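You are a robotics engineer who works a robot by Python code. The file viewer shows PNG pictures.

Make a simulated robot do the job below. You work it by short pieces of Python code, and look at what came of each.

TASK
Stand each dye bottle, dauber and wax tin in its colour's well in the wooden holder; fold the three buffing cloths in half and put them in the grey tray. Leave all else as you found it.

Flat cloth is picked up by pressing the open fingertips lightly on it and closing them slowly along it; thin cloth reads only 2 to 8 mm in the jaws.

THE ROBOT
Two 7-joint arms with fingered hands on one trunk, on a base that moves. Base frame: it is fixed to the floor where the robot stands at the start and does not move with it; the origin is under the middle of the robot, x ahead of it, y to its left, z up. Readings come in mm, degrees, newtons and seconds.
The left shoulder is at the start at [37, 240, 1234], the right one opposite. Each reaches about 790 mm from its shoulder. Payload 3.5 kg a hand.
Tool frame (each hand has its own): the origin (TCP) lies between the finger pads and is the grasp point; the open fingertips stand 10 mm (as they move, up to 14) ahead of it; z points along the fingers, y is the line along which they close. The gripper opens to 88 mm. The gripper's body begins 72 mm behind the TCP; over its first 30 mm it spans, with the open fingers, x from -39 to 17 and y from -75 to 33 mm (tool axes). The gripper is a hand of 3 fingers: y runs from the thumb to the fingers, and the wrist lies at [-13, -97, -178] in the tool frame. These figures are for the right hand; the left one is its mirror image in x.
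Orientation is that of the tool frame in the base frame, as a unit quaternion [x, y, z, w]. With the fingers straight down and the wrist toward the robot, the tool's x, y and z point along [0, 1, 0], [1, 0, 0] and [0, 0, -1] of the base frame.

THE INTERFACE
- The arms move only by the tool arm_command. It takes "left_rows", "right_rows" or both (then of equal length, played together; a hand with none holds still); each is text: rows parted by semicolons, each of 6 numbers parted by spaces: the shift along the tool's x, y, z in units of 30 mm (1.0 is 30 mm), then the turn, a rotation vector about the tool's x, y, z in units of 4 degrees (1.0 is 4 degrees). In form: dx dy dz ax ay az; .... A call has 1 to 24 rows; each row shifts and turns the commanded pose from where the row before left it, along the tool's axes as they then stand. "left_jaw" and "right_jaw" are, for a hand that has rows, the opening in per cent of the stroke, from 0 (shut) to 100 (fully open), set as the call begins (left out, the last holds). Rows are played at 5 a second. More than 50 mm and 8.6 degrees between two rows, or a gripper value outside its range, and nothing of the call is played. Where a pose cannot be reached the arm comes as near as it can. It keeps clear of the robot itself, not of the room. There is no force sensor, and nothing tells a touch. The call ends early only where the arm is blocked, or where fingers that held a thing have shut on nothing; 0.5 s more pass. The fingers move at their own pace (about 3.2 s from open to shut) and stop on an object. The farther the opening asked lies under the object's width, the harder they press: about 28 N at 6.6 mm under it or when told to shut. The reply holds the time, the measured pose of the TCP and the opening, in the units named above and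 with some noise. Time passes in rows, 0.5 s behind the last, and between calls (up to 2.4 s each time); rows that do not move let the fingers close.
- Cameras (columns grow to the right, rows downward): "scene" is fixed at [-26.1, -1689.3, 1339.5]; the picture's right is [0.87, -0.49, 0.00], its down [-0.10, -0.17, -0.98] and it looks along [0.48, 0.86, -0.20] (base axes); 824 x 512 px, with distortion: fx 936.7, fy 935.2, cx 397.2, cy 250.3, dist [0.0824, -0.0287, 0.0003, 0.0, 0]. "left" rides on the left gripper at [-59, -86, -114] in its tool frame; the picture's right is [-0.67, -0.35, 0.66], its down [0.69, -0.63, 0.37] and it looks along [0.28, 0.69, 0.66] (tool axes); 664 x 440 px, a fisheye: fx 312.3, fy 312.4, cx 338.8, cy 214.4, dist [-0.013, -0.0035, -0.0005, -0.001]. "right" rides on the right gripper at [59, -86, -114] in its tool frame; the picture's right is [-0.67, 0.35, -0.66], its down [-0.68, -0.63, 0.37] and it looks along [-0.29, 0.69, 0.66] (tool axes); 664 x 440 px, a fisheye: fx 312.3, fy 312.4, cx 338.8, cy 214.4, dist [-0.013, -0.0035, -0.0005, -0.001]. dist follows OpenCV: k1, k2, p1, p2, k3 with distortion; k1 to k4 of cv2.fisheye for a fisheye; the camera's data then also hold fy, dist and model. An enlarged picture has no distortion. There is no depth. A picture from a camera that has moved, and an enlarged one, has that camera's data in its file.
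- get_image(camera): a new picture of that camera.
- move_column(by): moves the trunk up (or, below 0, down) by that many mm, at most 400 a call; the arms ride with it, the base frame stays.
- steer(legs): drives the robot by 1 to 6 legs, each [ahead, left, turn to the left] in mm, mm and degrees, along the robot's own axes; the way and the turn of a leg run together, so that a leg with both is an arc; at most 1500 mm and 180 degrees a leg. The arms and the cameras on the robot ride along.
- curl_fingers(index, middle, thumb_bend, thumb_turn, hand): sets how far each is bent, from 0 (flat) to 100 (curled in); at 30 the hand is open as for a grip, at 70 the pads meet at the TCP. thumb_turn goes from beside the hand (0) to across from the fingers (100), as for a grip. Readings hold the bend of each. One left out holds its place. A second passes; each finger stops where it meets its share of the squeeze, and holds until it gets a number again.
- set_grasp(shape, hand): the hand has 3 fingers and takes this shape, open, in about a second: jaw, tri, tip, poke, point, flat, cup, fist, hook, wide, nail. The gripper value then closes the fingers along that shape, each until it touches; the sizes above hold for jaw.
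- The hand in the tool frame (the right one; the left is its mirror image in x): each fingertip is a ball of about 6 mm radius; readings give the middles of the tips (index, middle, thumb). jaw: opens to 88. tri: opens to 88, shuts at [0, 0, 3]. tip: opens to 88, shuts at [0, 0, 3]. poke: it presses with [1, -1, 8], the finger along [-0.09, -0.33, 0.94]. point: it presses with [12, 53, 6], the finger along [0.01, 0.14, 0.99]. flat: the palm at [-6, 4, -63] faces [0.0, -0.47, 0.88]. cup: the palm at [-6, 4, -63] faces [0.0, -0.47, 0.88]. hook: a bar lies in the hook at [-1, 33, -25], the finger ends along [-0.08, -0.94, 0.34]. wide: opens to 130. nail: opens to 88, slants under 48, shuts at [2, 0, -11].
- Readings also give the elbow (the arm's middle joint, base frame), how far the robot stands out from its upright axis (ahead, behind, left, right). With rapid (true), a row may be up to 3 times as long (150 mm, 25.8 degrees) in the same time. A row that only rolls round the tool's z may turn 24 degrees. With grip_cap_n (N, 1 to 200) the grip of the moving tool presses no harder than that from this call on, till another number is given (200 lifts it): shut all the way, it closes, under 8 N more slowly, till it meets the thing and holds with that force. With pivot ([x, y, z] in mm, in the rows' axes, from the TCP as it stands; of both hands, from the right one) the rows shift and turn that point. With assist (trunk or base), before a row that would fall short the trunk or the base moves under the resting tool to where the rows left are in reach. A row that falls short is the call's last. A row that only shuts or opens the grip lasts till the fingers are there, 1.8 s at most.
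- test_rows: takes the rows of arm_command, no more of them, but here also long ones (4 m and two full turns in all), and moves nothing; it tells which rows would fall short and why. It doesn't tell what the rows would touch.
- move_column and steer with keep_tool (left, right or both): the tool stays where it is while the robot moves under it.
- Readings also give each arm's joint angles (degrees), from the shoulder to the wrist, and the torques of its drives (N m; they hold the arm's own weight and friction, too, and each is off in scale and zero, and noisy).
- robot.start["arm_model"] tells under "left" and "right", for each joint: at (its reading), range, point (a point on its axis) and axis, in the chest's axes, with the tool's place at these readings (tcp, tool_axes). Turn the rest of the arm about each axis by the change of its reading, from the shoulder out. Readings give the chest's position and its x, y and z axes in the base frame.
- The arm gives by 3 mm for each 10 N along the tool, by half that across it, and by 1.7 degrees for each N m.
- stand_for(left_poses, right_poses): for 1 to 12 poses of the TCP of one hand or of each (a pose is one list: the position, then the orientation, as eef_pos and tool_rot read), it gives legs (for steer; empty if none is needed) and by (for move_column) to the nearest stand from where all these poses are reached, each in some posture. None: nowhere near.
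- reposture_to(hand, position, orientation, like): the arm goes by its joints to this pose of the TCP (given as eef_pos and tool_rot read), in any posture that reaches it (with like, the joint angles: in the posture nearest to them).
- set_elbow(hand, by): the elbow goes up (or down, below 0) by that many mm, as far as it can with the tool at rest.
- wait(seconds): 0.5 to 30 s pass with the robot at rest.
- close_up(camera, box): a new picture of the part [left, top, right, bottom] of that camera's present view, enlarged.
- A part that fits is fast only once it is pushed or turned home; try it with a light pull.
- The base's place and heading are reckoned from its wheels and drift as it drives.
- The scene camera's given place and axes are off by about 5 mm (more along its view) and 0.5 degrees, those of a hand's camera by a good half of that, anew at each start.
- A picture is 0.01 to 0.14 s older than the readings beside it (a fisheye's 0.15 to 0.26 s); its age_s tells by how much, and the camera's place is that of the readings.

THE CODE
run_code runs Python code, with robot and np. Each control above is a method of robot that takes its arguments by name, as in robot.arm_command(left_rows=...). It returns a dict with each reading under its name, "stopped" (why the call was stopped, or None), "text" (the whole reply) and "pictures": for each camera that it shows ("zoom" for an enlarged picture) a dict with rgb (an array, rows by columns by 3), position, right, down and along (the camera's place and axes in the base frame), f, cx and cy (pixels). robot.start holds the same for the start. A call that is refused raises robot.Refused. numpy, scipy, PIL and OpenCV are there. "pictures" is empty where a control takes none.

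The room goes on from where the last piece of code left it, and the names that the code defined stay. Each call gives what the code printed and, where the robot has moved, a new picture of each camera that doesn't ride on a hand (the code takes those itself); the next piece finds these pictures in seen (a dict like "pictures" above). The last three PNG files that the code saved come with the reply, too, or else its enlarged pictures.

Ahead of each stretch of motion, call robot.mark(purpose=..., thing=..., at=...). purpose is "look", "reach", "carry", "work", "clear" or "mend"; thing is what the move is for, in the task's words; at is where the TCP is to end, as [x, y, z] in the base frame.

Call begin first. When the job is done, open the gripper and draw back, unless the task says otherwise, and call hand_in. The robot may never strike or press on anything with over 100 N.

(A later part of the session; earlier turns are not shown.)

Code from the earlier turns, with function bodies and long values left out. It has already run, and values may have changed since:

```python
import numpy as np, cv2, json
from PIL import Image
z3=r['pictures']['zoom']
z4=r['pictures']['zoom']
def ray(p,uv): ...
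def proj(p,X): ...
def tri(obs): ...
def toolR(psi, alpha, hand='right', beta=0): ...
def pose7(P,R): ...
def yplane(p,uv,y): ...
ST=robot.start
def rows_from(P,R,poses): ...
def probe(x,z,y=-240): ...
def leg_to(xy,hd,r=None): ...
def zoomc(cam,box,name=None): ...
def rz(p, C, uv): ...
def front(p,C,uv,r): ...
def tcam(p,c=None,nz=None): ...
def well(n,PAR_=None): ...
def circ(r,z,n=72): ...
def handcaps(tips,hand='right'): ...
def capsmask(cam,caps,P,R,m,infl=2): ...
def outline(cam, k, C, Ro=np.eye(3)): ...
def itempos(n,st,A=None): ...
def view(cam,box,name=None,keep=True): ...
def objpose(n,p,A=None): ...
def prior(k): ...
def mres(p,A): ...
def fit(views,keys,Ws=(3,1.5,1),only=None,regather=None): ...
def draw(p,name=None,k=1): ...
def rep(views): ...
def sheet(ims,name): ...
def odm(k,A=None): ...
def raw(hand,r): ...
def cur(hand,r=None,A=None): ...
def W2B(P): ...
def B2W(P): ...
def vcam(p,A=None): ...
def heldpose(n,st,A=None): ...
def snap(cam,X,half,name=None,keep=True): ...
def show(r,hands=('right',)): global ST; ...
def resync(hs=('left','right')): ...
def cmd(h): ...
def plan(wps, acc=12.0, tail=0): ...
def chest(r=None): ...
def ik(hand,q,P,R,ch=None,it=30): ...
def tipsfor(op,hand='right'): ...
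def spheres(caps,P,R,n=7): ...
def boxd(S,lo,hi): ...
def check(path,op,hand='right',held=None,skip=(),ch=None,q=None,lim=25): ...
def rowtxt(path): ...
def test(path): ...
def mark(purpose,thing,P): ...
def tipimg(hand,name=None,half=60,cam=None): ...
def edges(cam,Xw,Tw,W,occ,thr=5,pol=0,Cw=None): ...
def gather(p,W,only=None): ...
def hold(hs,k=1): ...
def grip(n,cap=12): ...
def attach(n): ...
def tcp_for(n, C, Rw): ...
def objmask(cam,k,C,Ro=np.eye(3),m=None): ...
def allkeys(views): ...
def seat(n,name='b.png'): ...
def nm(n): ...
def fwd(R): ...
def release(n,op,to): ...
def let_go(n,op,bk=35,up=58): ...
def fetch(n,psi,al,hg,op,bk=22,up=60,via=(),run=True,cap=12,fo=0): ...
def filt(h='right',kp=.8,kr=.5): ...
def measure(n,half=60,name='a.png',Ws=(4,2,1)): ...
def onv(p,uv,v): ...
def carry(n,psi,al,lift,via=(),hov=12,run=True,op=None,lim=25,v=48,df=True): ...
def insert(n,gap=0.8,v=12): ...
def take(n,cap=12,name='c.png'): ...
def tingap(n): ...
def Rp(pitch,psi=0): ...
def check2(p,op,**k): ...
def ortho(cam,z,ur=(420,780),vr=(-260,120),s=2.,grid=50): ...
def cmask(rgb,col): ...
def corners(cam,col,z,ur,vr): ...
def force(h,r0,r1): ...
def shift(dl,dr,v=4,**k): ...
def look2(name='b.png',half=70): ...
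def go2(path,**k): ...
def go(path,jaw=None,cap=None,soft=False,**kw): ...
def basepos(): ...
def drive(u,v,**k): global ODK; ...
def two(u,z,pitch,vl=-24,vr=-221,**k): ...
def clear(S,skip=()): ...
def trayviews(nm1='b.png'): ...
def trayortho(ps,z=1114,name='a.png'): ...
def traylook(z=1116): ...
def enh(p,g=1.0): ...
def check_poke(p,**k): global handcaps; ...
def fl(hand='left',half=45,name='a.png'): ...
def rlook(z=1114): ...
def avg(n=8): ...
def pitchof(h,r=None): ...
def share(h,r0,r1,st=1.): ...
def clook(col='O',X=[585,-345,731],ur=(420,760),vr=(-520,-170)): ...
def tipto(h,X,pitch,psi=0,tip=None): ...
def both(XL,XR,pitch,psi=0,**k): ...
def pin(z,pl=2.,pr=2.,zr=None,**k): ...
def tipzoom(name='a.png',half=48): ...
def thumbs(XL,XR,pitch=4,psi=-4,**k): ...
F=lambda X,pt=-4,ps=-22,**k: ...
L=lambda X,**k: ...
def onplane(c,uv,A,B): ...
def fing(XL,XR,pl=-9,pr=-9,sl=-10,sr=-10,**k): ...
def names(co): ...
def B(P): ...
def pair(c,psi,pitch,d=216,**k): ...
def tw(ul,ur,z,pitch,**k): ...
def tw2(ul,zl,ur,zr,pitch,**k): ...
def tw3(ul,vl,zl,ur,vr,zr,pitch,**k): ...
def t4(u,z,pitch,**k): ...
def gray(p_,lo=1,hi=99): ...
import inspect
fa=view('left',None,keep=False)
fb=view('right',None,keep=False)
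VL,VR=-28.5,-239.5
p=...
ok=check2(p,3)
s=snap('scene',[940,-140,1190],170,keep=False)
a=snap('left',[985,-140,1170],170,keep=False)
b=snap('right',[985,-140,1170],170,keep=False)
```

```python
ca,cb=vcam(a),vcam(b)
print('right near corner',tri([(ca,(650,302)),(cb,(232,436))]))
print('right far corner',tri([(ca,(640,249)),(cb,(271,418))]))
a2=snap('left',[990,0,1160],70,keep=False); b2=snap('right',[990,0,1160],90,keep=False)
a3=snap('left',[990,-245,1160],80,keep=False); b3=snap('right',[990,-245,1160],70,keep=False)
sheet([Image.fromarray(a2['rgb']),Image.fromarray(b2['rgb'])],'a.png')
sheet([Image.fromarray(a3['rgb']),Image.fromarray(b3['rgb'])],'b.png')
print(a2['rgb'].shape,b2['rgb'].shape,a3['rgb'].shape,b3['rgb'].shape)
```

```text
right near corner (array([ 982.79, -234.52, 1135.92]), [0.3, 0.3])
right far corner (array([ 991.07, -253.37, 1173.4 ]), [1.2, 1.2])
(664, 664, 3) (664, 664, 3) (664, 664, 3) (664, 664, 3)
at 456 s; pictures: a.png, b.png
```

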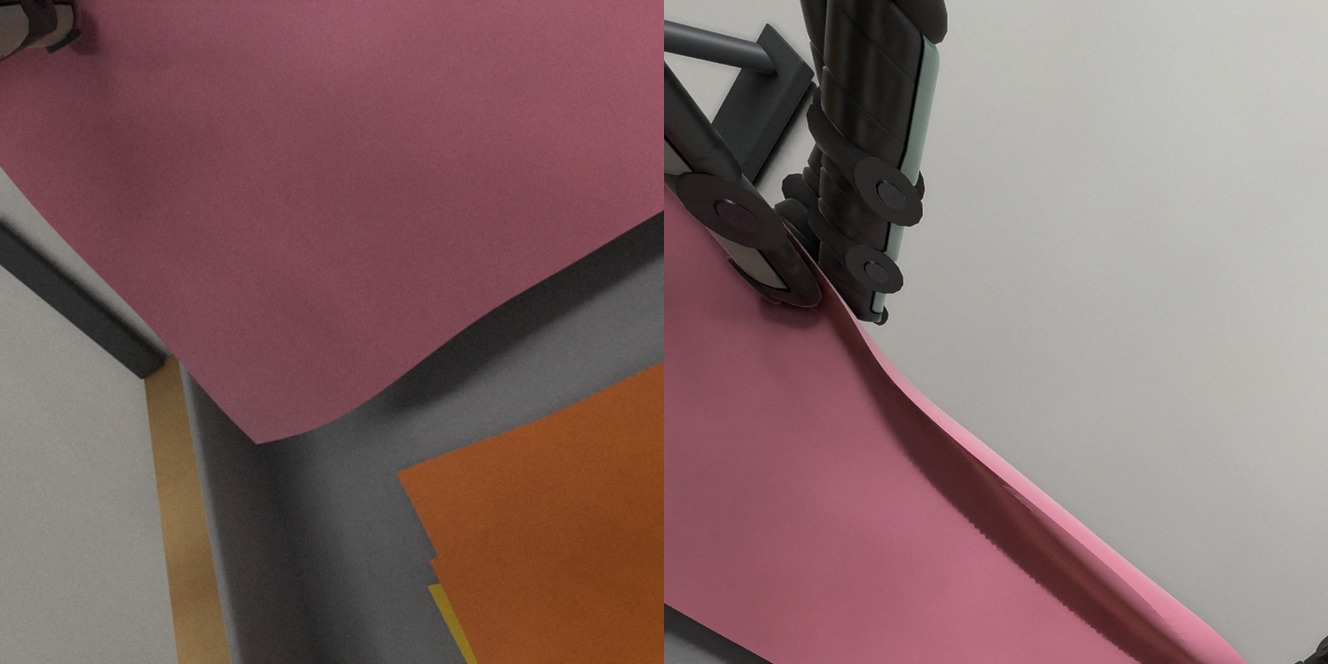

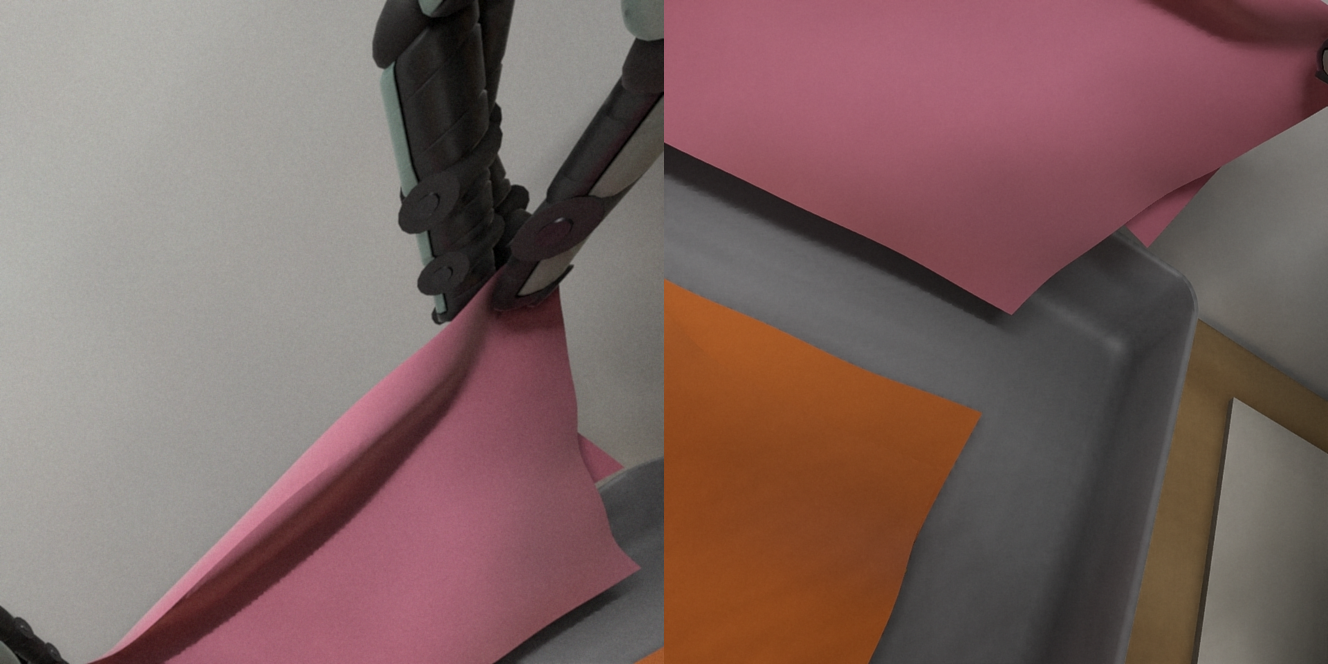

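```python
cs=vcam(s)
hemL=np.array([(392,460),(410,455),(425,446),(445,429),(468,413),(500,397),(550,368),(600,337),(625,317),(650,302)],float)
def dpoly(P,poly):
    best=1e9
    for i in range(len(poly)-1):
        d=poly[i+1]-poly[i]; t=np.clip((P-poly[i])@d/(d@d),0,1); best=min(best,np.linalg.norm(P-poly[i]-t*d))
    return best
for uv in [(245,314),(285,317),(320,326),(360,338),(420,351),(480,362),(540,374),(598,390)]:
    o,d=ray(cs,uv); ts=np.arange(1500,2200,1.)
    e=[dpoly(proj(ca,o+t*d),hemL) for t in ts]; i=int(np.argmin(e)); print(uv,o+ts[i]*d,round(e[i],1))
o,d=ray(ca,(392,460))
for z in(1140,1150,1160,1170): print(o+d*(z-o[2])/d[2])
```

```text
(245, 314) [ 954.57  -20.07 1158.43] 0.1
(285, 317) [ 956.96  -42.72 1158.42] 0.3
(320, 326) [ 962.17  -58.93 1155.32] 0.1
(360, 338) [ 966.64  -78.86 1151.26] 0.3
(420, 351) [ 967.84 -113.94 1148.05] 0.3
(480, 362) [ 969.21 -148.1  1145.71] 0.4
(540, 374) [ 972.81 -179.34 1142.7 ] 0.0
(598, 390) [ 978.83 -206.57 1137.7 ] 0.5
[ 972.84   21.25 1140.  ]
[ 965.16   15.19 1150.  ]
[ 957.48    9.13 1160.  ]
[ 949.8     3.07 1170.  ]
at 456 s; pictures: none, as the robot has not moved
```

```python
for h in('left','right'): filt(h)
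vl,vr=-27.,-236.5
p=plan([tw3(992,vl,1246,984,vr,1264,39,v=12,b=8),
        tw3(992,vl,1229,984,vr,1251,39,v=8,b=4),
        tw3(968,vl,1225,962,vr,1246.5,38,v=10,b=8),
        tw3(946,vl,1217,941,vr,1235,34,v=12)],acc=5)
print(len(p['left']))
if check2(p,3):
    r=go(p,soft=True)
    s=snap('scene',[940,-140,1170],150,keep=False)
    Image.fromarray(s['rgb']).save('a.png')
    a=snap('left',[965,-140,1140],170,keep=False); b=snap('right',[965,-140,1140],170,keep=False)
    sheet([Image.fromarray(a['rgb']),Image.fromarray(b['rgb'])],'b.png')
```

```text
12
left rows 12 ik err 0.2 elbow z [1301, 1296, 1290, 1286, 1282, 1278, 1276, 1275, 1275, 1275, 1276, 1276] q [ 90.  38. -67.  71.  47. -66.  86.]
   ['hand-wall 21 @5']
right rows 12 ik err 0.2 elbow z [1237, 1235, 1232, 1230, 1226, 1222, 1216, 1210, 1206, 1202, 1199, 1197] q [ 76.  27. -31.  71.  36. -77.  63.]
   []
TEST every row is in reach
t 458.9 stopped None chest [ 212.43 -121.   1241.  ] bow 3.2 trunk [-315.0, 140.0]
  left P [ 946.18  -27.25 1216.3 ] open 0.0 elbow [ 562.  189. 1278.] q [89.9, 38.5, -66.5, 71.2, 47.3, -66.8, 85.9]
  right P [ 941.94 -236.05 1235.1 ] open 0.0 elbow [ 559. -407. 1198.] q [75.2, 26.5, -29.9, 71.9, 35.5, -77.3, 63.1]
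   err [ 0.18 -0.25 -0.7 ] [ 0.16  0.24 -0.  ] [[-5.1, 2.1, 4.2], [8.5, 1.5, 3.1], [-0.4, -8.8, 3.4]]
   err [0.94 0.45 0.1 ] [-0.08 -0.04  0.09] [[5.6, 2.0, 3.6], [-8.6, 1.2, 4.0], [1.4, -8.8, 5.0]]
at 459 s; pictures: scene, a.png, b.png
```

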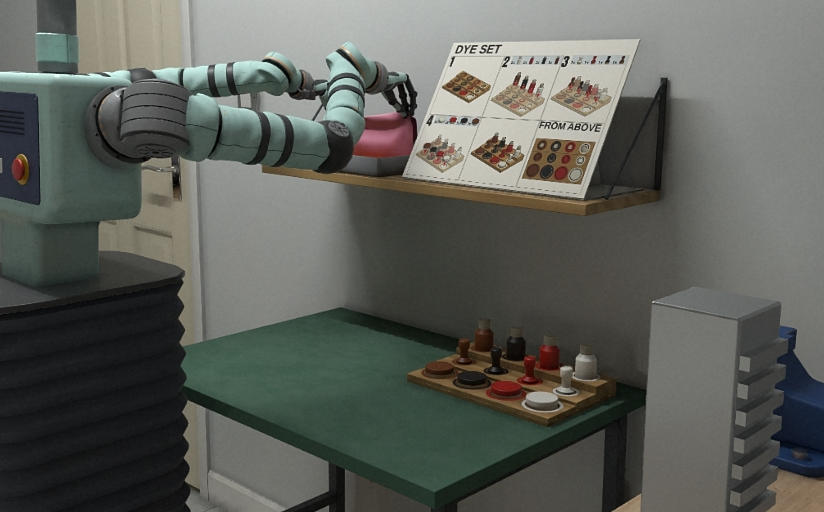

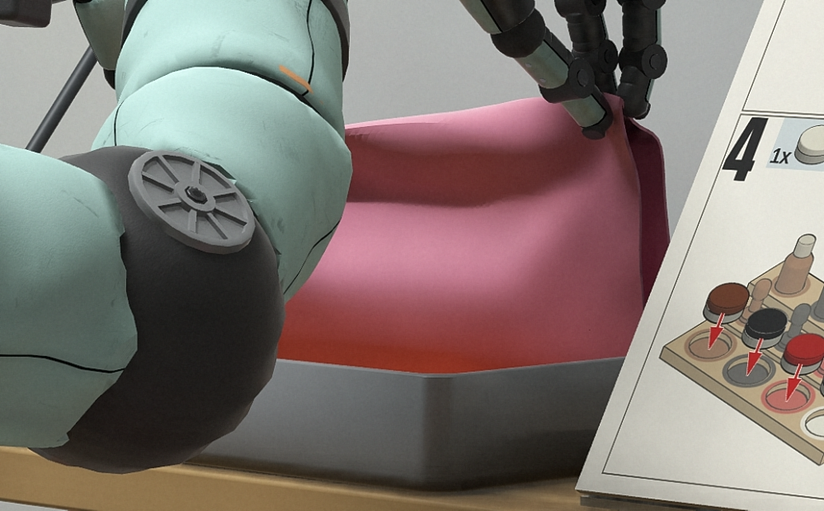

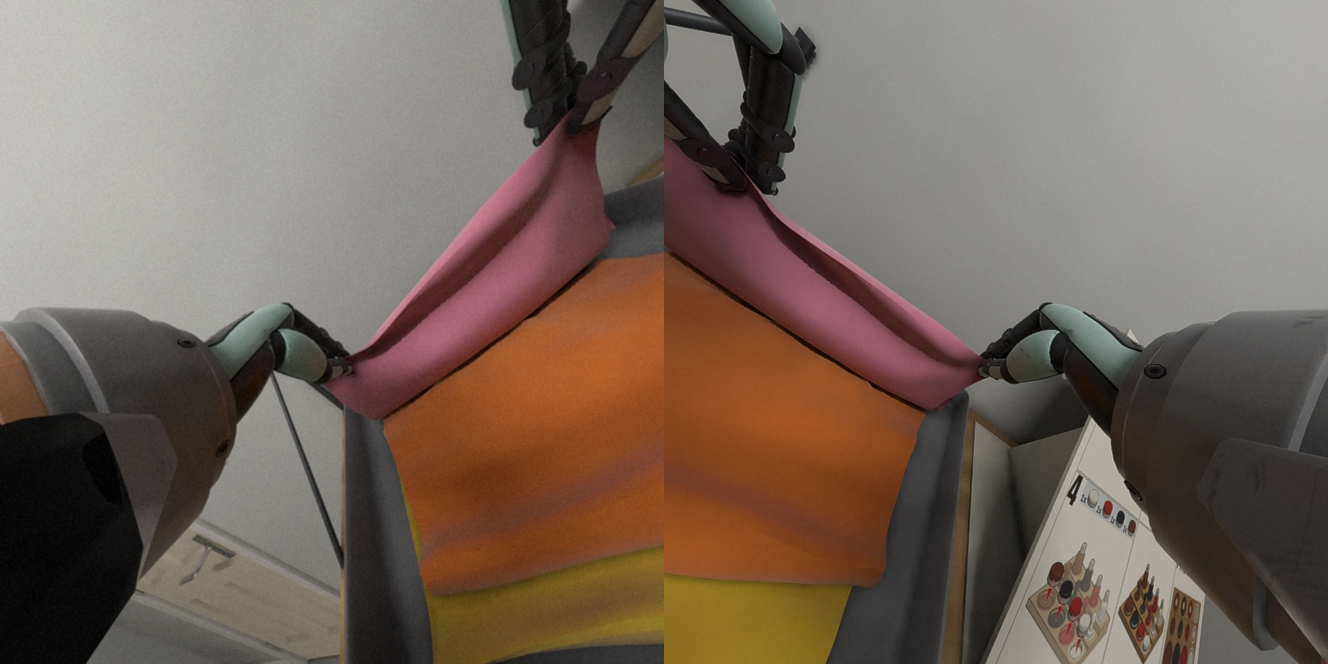

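```python
a2=snap('left',[965,0,1125],55,keep=False); b3=snap('right',[975,-245,1125],55,keep=False)
sheet([Image.fromarray(a2['rgb']),Image.fromarray(b3['rgb'])],'a.png')
a3=view('left',[540,0,664,124],keep=False); b2=view('right',[0,0,124,124],keep=False)
sheet([Image.fromarray(a3['rgb']),Image.fromarray(b2['rgb'])],'b.png')
trayortho([a,b],1117)
```

```text
at 459 s; pictures: b.png, a.png
```

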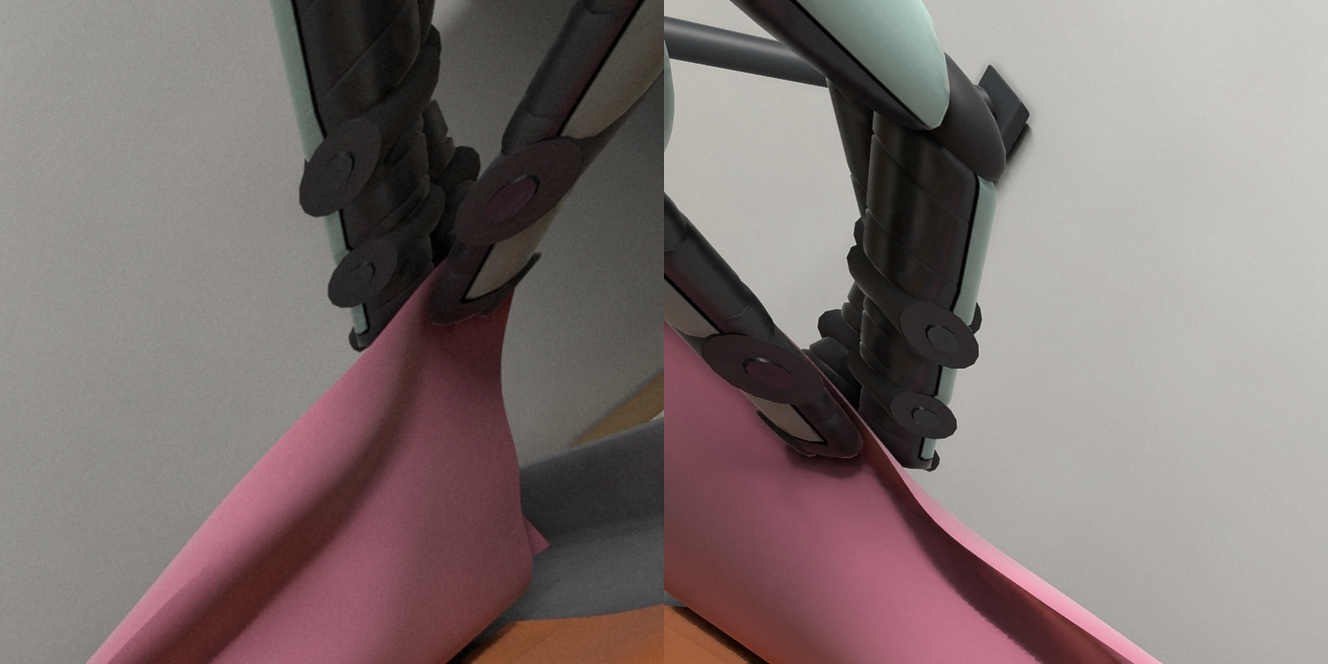

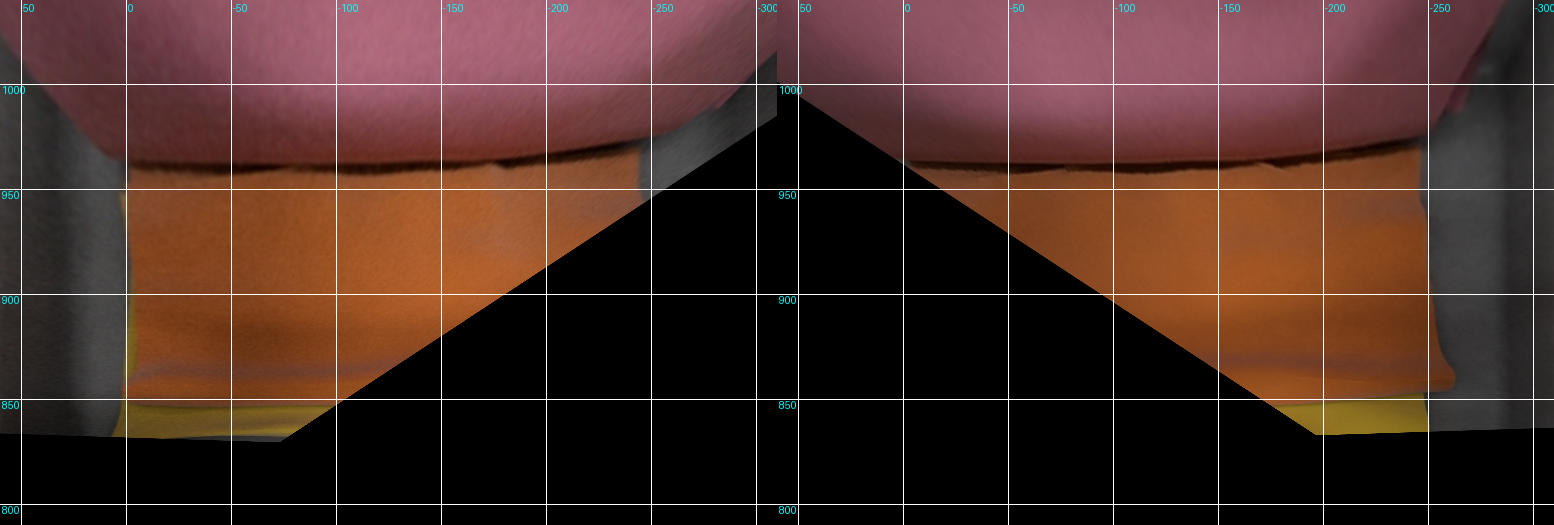

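```python
for h in('left','right'): filt(h)
p=plan([tw3(920,vl,1197,914,vr,1209,25,v=14,b=10),
        tw3(894,vl,1170,888,vr,1175,15,v=14,b=10),
        tw3(879,vl,1152,874,vr,1153,7,v=10,b=5),
        tw3(873,vl,1143,868,vr,1143,3,v=6)],acc=5)
print(len(p['left']))
if check2(p,3):
    r=go(p,soft=True)
    s=snap('scene',[900,-140,1150],130,keep=False)
    Image.fromarray(s['rgb']).save('c.png')
    a,b=traylook(1120)
```

```text
21
left rows 21 ik err 0.2 elbow z [1276, 1277, 1278, 1278, 1279, 1279, 1279, 1279, 1279, 1278, 1278, 1278, 1278, 1278, 1278, 1277, 1277, 1277, 1277, 1277, 1276] q [ 90.  38. -65.  70.  84. -86.  79.]
   ['hand-shelf 25 @21']
right rows 21 ik err 0.3 elbow z [1195, 1193, 1191, 1189, 1187, 1186, 1184, 1182, 1180, 1177, 1176, 1175, 1175, 1174, 1174, 1174, 1174, 1174, 1174, 1174, 1174] q [  72.   22.  -24.   72.   63. -110.   69.]
   ['hand-shelf 25 @21']
TEST every row is in reach
t 463.9 stopped None chest [ 212.48 -120.81 1239.4 ] bow 3.3 trunk [-315.0, 140.0]
  left P [ 872.86  -26.45 1142.8 ] open 0.0 elbow [ 563.  190. 1275.] q [89.4, 38.4, -64.2, 71.0, 83.9, -87.2, 78.9]
  right P [ 868.07 -235.71 1142.9 ] open 0.0 elbow [ 556. -397. 1175.] q [71.9, 22.8, -24.3, 72.8, 63.2, -110.8, 69.8]
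   err [-0.14  0.55 -0.2 ] [-0.34  0.02 -0.11] [[-4.8, 1.4, 2.9], [8.5, 1.5, 3.1], [-0.4, -8.8, 3.4]]
   err [ 0.07  0.79 -0.1 ] [ 0.09 -0.37 -0.1 ] [[5.1, 2.3, 4.0], [-8.6, 1.2, 4.0], [1.3, -7.2, 4.1]]
at 464 s; pictures: scene, c.png, b.png, a.png
```

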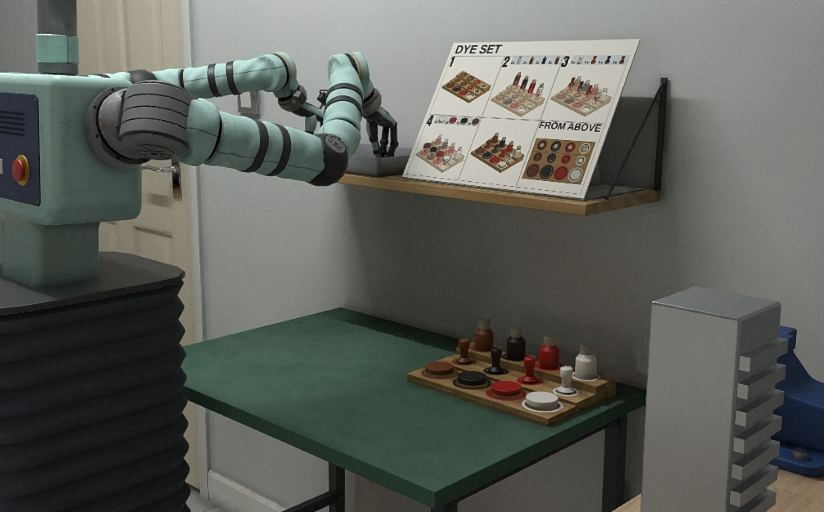

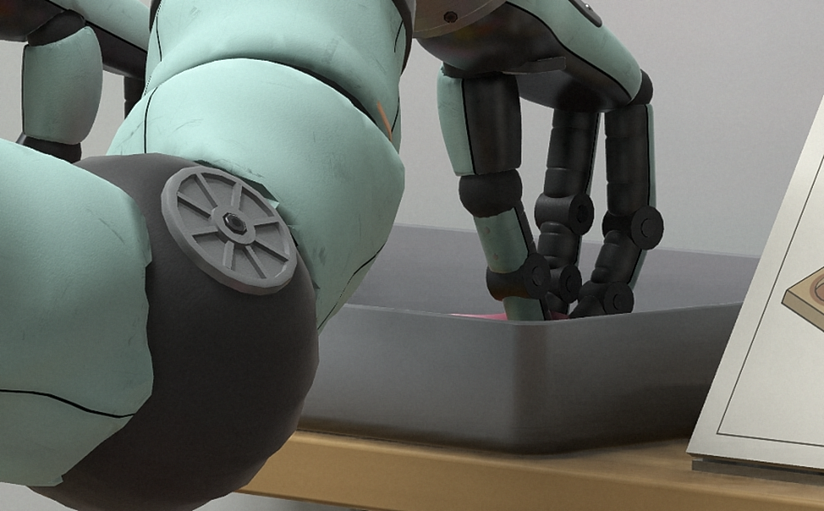

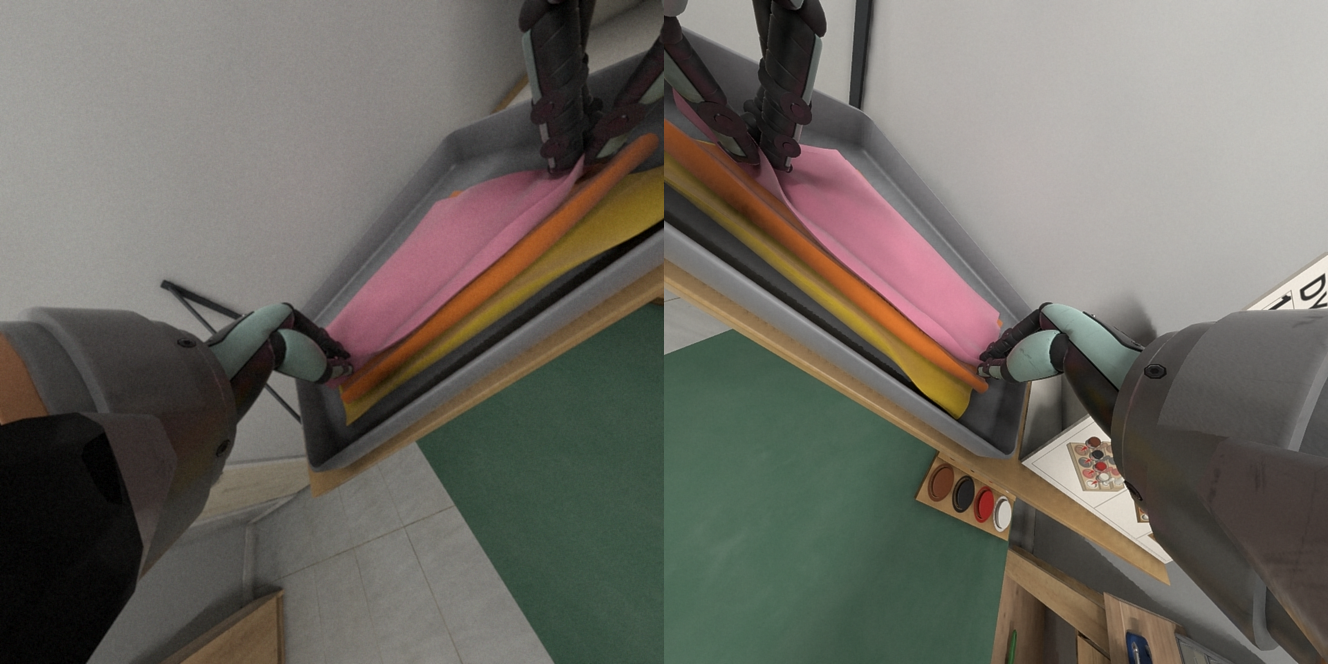

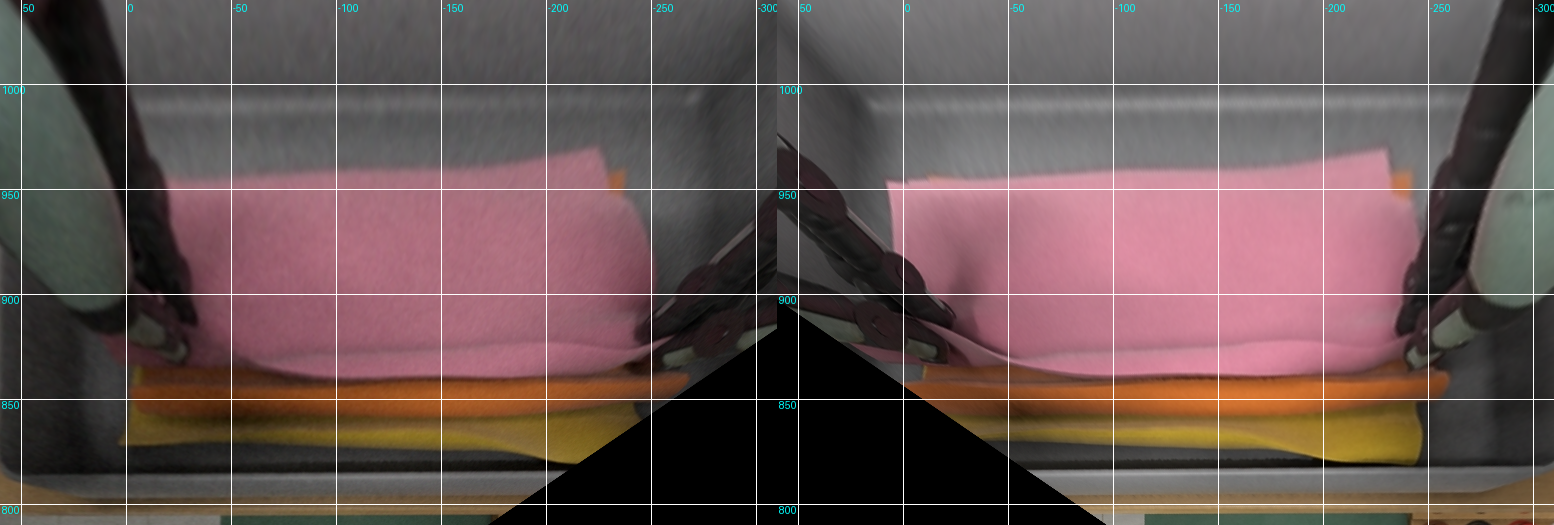

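```python
z1=snap('left',[930,-238,1120],65,keep=False); z2=snap('right',[930,-238,1120],50,keep=False)
sheet([enh(z1['rgb']) if not isinstance(enh(z1['rgb']),np.ndarray) else Image.fromarray(enh(z1['rgb'])),Image.fromarray(z2['rgb'])],'a.png')
z3=snap('right',[930,-5,1120],65,keep=False); z4=snap('left',[930,-5,1120],50,keep=False)
sheet([Image.fromarray(z3['rgb']),Image.fromarray(z4['rgb'])],'b.png')
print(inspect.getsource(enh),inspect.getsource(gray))
```

```text
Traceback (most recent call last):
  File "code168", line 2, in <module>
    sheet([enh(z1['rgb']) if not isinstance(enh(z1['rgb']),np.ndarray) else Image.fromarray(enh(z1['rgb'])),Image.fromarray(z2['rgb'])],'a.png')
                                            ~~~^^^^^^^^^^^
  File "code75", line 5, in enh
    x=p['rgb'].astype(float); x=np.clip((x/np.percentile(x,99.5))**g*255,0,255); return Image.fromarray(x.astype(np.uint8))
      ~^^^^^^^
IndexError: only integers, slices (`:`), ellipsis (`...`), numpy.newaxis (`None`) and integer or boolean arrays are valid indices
at 464 s; pictures: 1152_zoom.png, 1154_zoom.png
```

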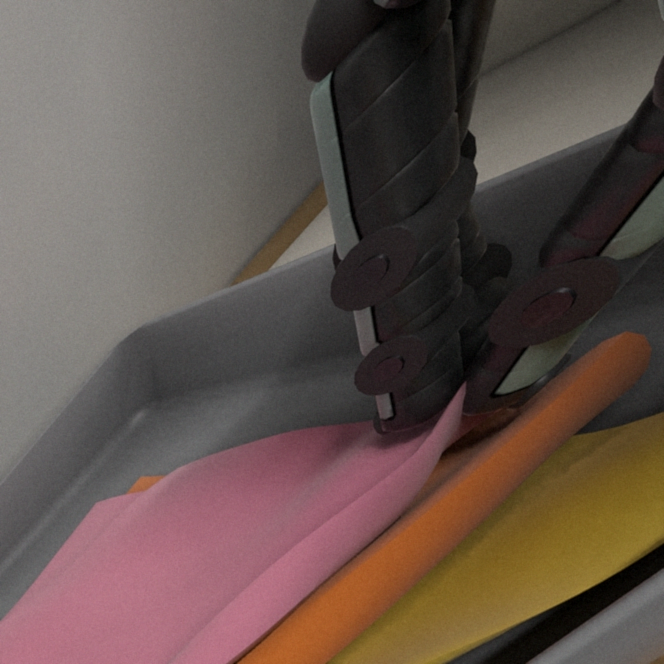

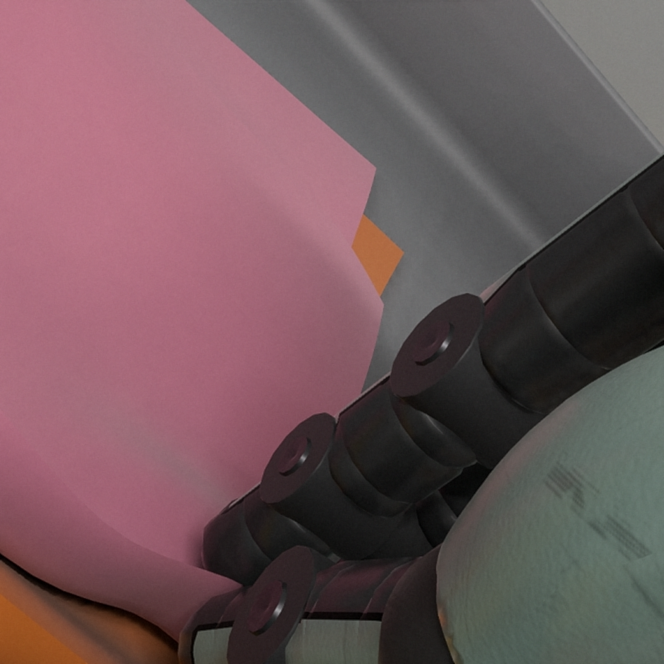

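```python
z1=snap('left',[940,-232,1120],35,keep=False); z2=snap('right',[940,-225,1120],40,keep=False)
sheet([gray(z1),gray(z2)],'a.png')
z3=snap('right',[935,-5,1120],55,keep=False); z4=snap('right',[940,-120,1120],75,keep=False)
sheet([enh(z3),gray(z4)],'b.png')
```

```text
at 464 s; pictures: a.png, b.png
```

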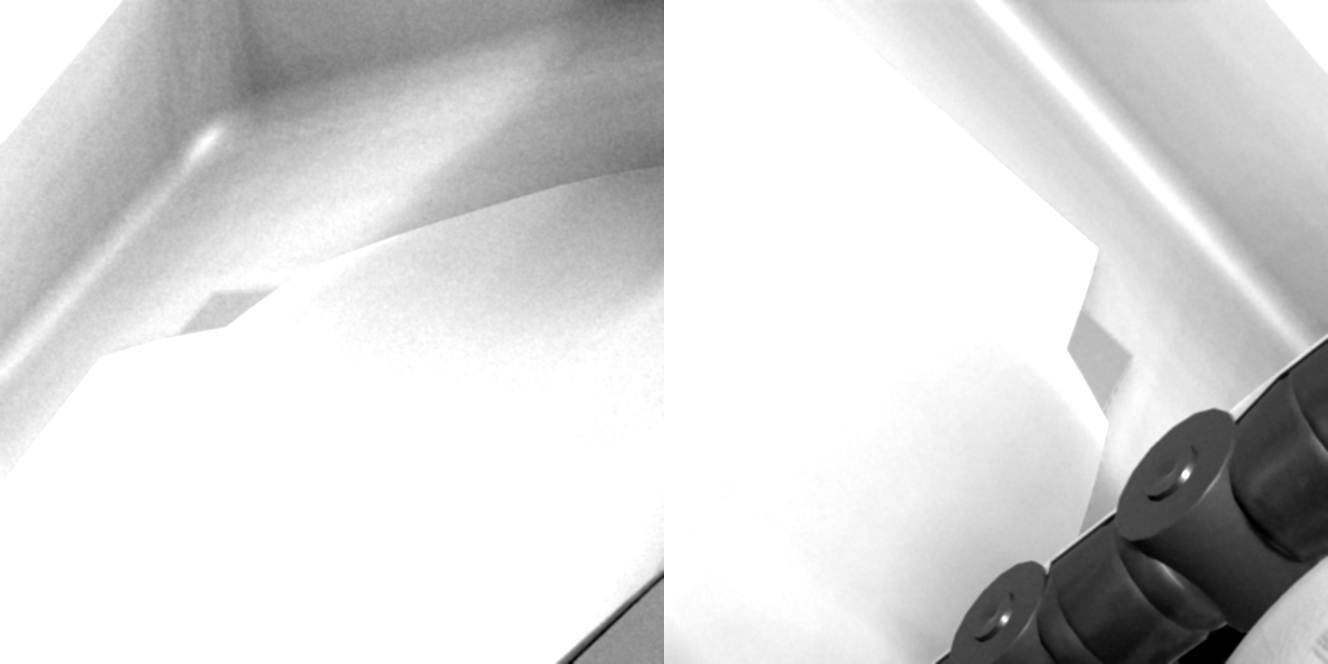

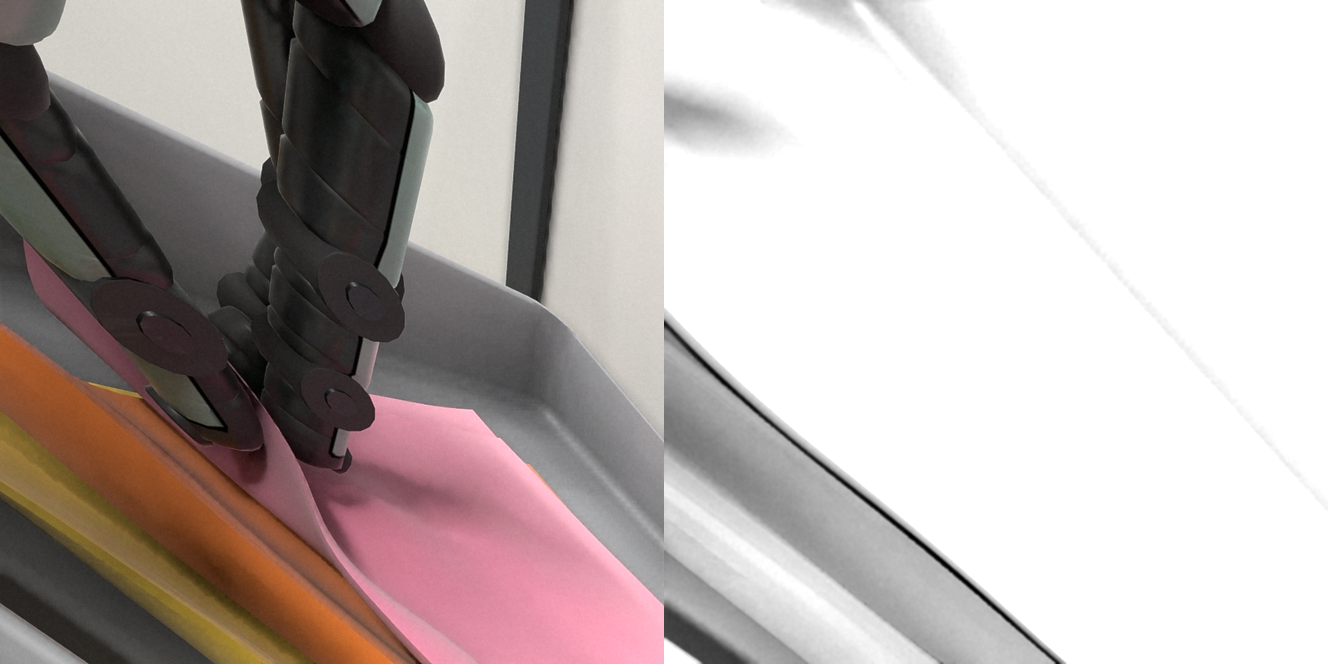

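```python
def grayp(p_,lo=1,hi=99.5):
    g=p_['rgb'].astype(float); m=(g[...,0]>g[...,1]*1.25)&(g[...,2]>g[...,1]*1.03); y=g.sum(2); a_,b_=np.percentile(y[m],[lo,hi]); y=cv2.GaussianBlur(y,(0,0),1.)
    hp=y-cv2.GaussianBlur(np.where(m,y,np.median(y[m])),(0,0),25)
    out=np.clip(128+hp*7,0,255); out[~m]=g.mean(2)[~m]*.5
    return Image.fromarray(out.astype(np.uint8)).convert('RGB')
sheet([grayp(z1),grayp(z2)],'a.png')
sheet([enh(z1),enh(z2)],'c.png')
sheet([grayp(z3),grayp(z4)],'b.png')
print('bottom right',tri([(vcam(z1),(100,356)),(vcam(z2),(435,248))]))
print('cross',tri([(vcam(z1),(227,326)),(vcam(z2),(404,349))]))
print('orange',tri([(vcam(z1),(215,292)),(vcam(z2),(469,356))]))
o,d=ray(vcam(z2),(444,422))
for z in(1116,1120,1125,1130): X=o+d*(z-o[2])/d[2]; print(X,proj(vcam(z1),X))
```

```text
bottom right (array([ 982.17, -233.87, 1111.1 ]), [0.1, 0.1])
cross (array([ 955.22, -235.72, 1114.79]), [0.1, 0.1])
orange (array([ 969.08, -246.41, 1111.55]), [0.3, 0.3])
[ 949.13 -245.37 1116.  ] [309.82 264.48]
[ 944.08 -243.4  1120.  ] [325.83 249.23]
[ 937.76 -240.94 1125.  ] [347.5  228.57]
[ 931.45 -238.48 1130.  ] [371.28 205.92]
at 464 s; pictures: a.png, c.png, b.png
```

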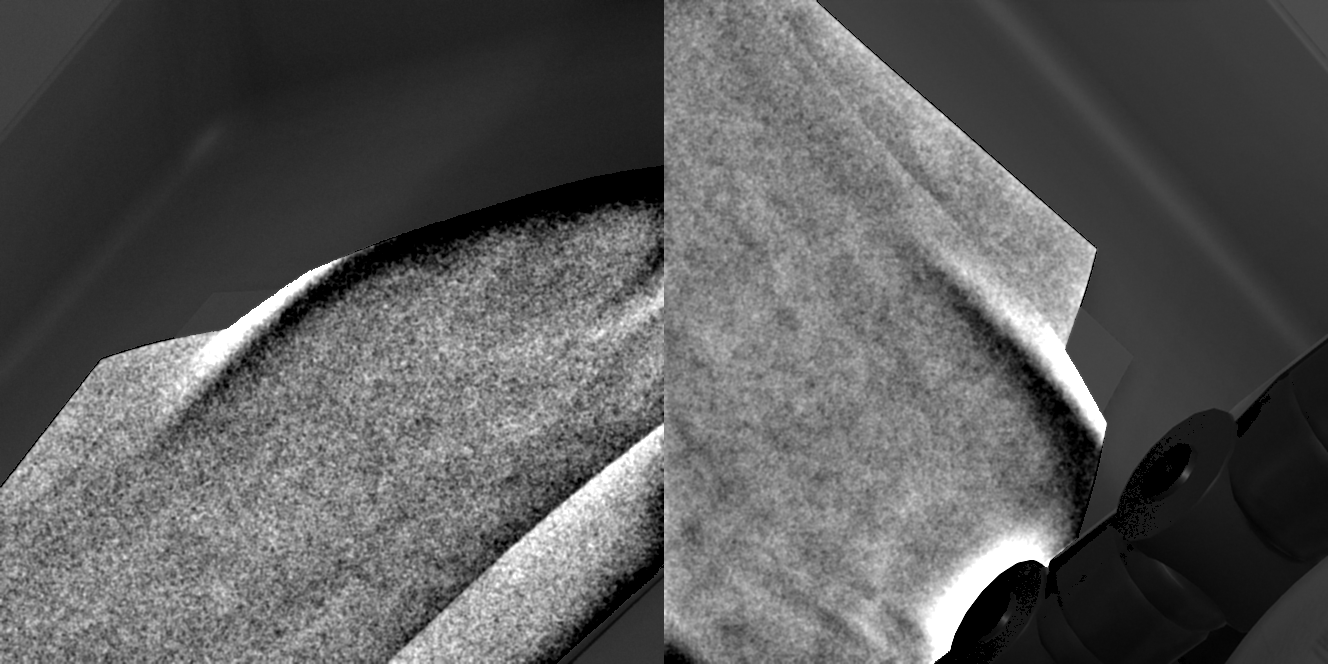

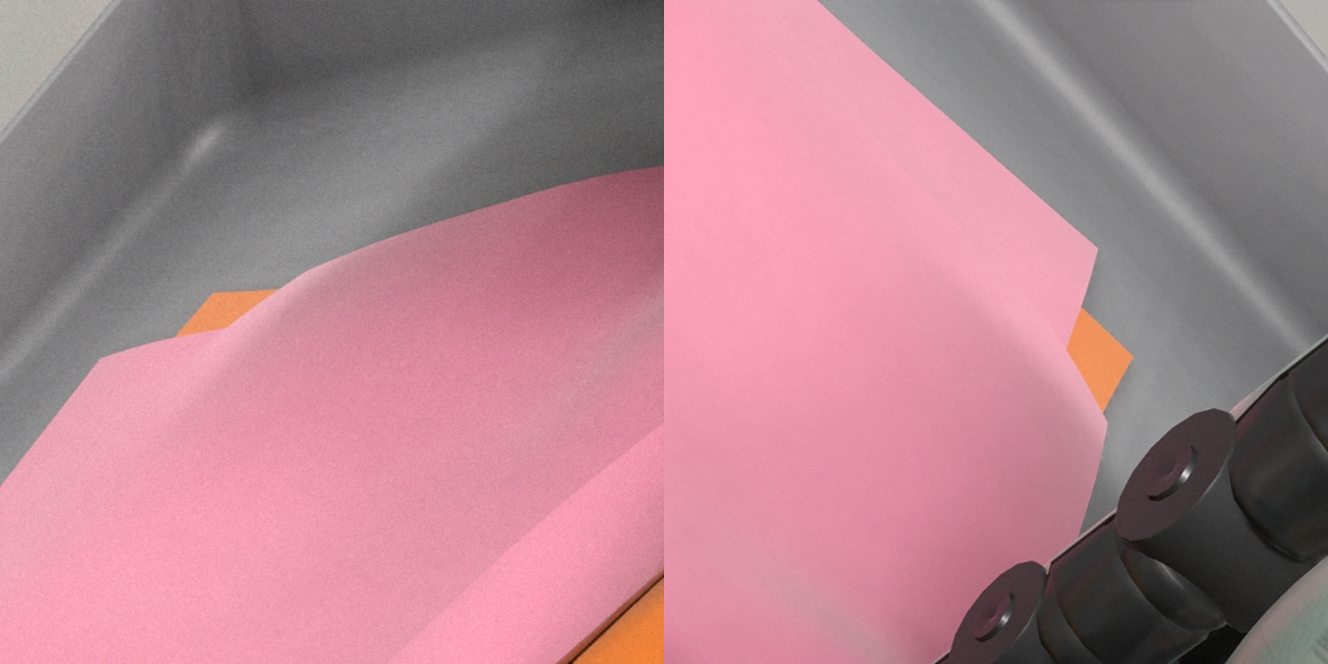

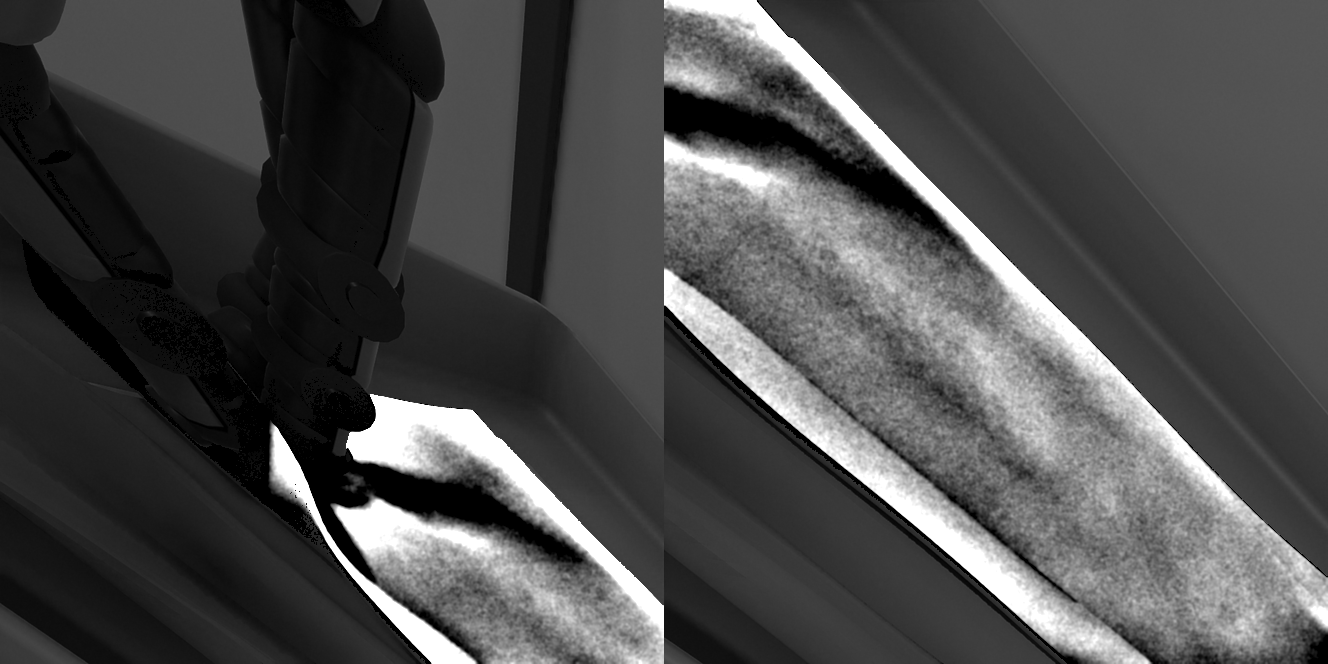

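```python
for h in('left','right'): filt(h)
mark('clear','pink buffing cloth',[890,-236,1190])
p=plan([tw3(876,vl,1147,871,vr,1147,2,v=1.6,b=1),tw3(877,vl,1174,872,vr,1174,6,v=16,b=14),tw3(888,vl,1192,888,vr,1192,20,v=20)])
print(len(p['left']))
if check2(p,18):
    r=go(p,jaw=18,soft=True)
    a,b=traylook(1117)
    z1=snap('left',[915,-232,1120],75,keep=False); z3=snap('right',[915,-5,1120],75,keep=False)
    sheet([enh(z1),enh(z3)],'c.png')
```

```text
12
left rows 12 ik err 0.2 elbow z [1273, 1274, 1275, 1275, 1279, 1284, 1286, 1285, 1284, 1283, 1282, 1281] q [ 90.  42. -65.  80.  67. -81.  86.]
   ['hand-shelf 24 @1']
right rows 12 ik err 0.2 elbow z [1176, 1177, 1179, 1181, 1184, 1186, 1187, 1185, 1182, 1178, 1175, 1174] q [ 71.  26. -27.  80.  50. -98.  68.]
   ['hand-trayF 24 @1', 'hand-shelf 24 @1']
TEST every row is in reach
t 466.9 stopped None chest [ 212.23 -120.95 1239.7 ] bow 3.3 trunk [-315.0, 140.0]
  left P [ 887.85  -27.19 1192.6 ] open 19.8 elbow [ 556.  208. 1287.] q [90.6, 42.7, -65.8, 80.9, 67.3, -81.1, 86.9]
  right P [ 887.61 -236.94 1192.5 ] open 19.1 elbow [ 553. -413. 1175.] q [70.9, 26.0, -26.2, 80.9, 50.3, -98.9, 68.3]
   err [-0.15 -0.19  0.6 ] [ 0.3   0.05 -0.14] [[-5.2, 15.4, 3.3], [8.7, 15.2, 3.3], [-0.6, -15.9, 1.8]]
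   err [-0.39 -0.44  0.5 ] [-0.2  -0.04 -0.23] [[4.8, 15.6, 2.5], [-8.7, 14.8, 2.1], [-0.3, -15.8, 1.7]]
at 467 s; pictures: scene, b.png, a.png, c.png
```

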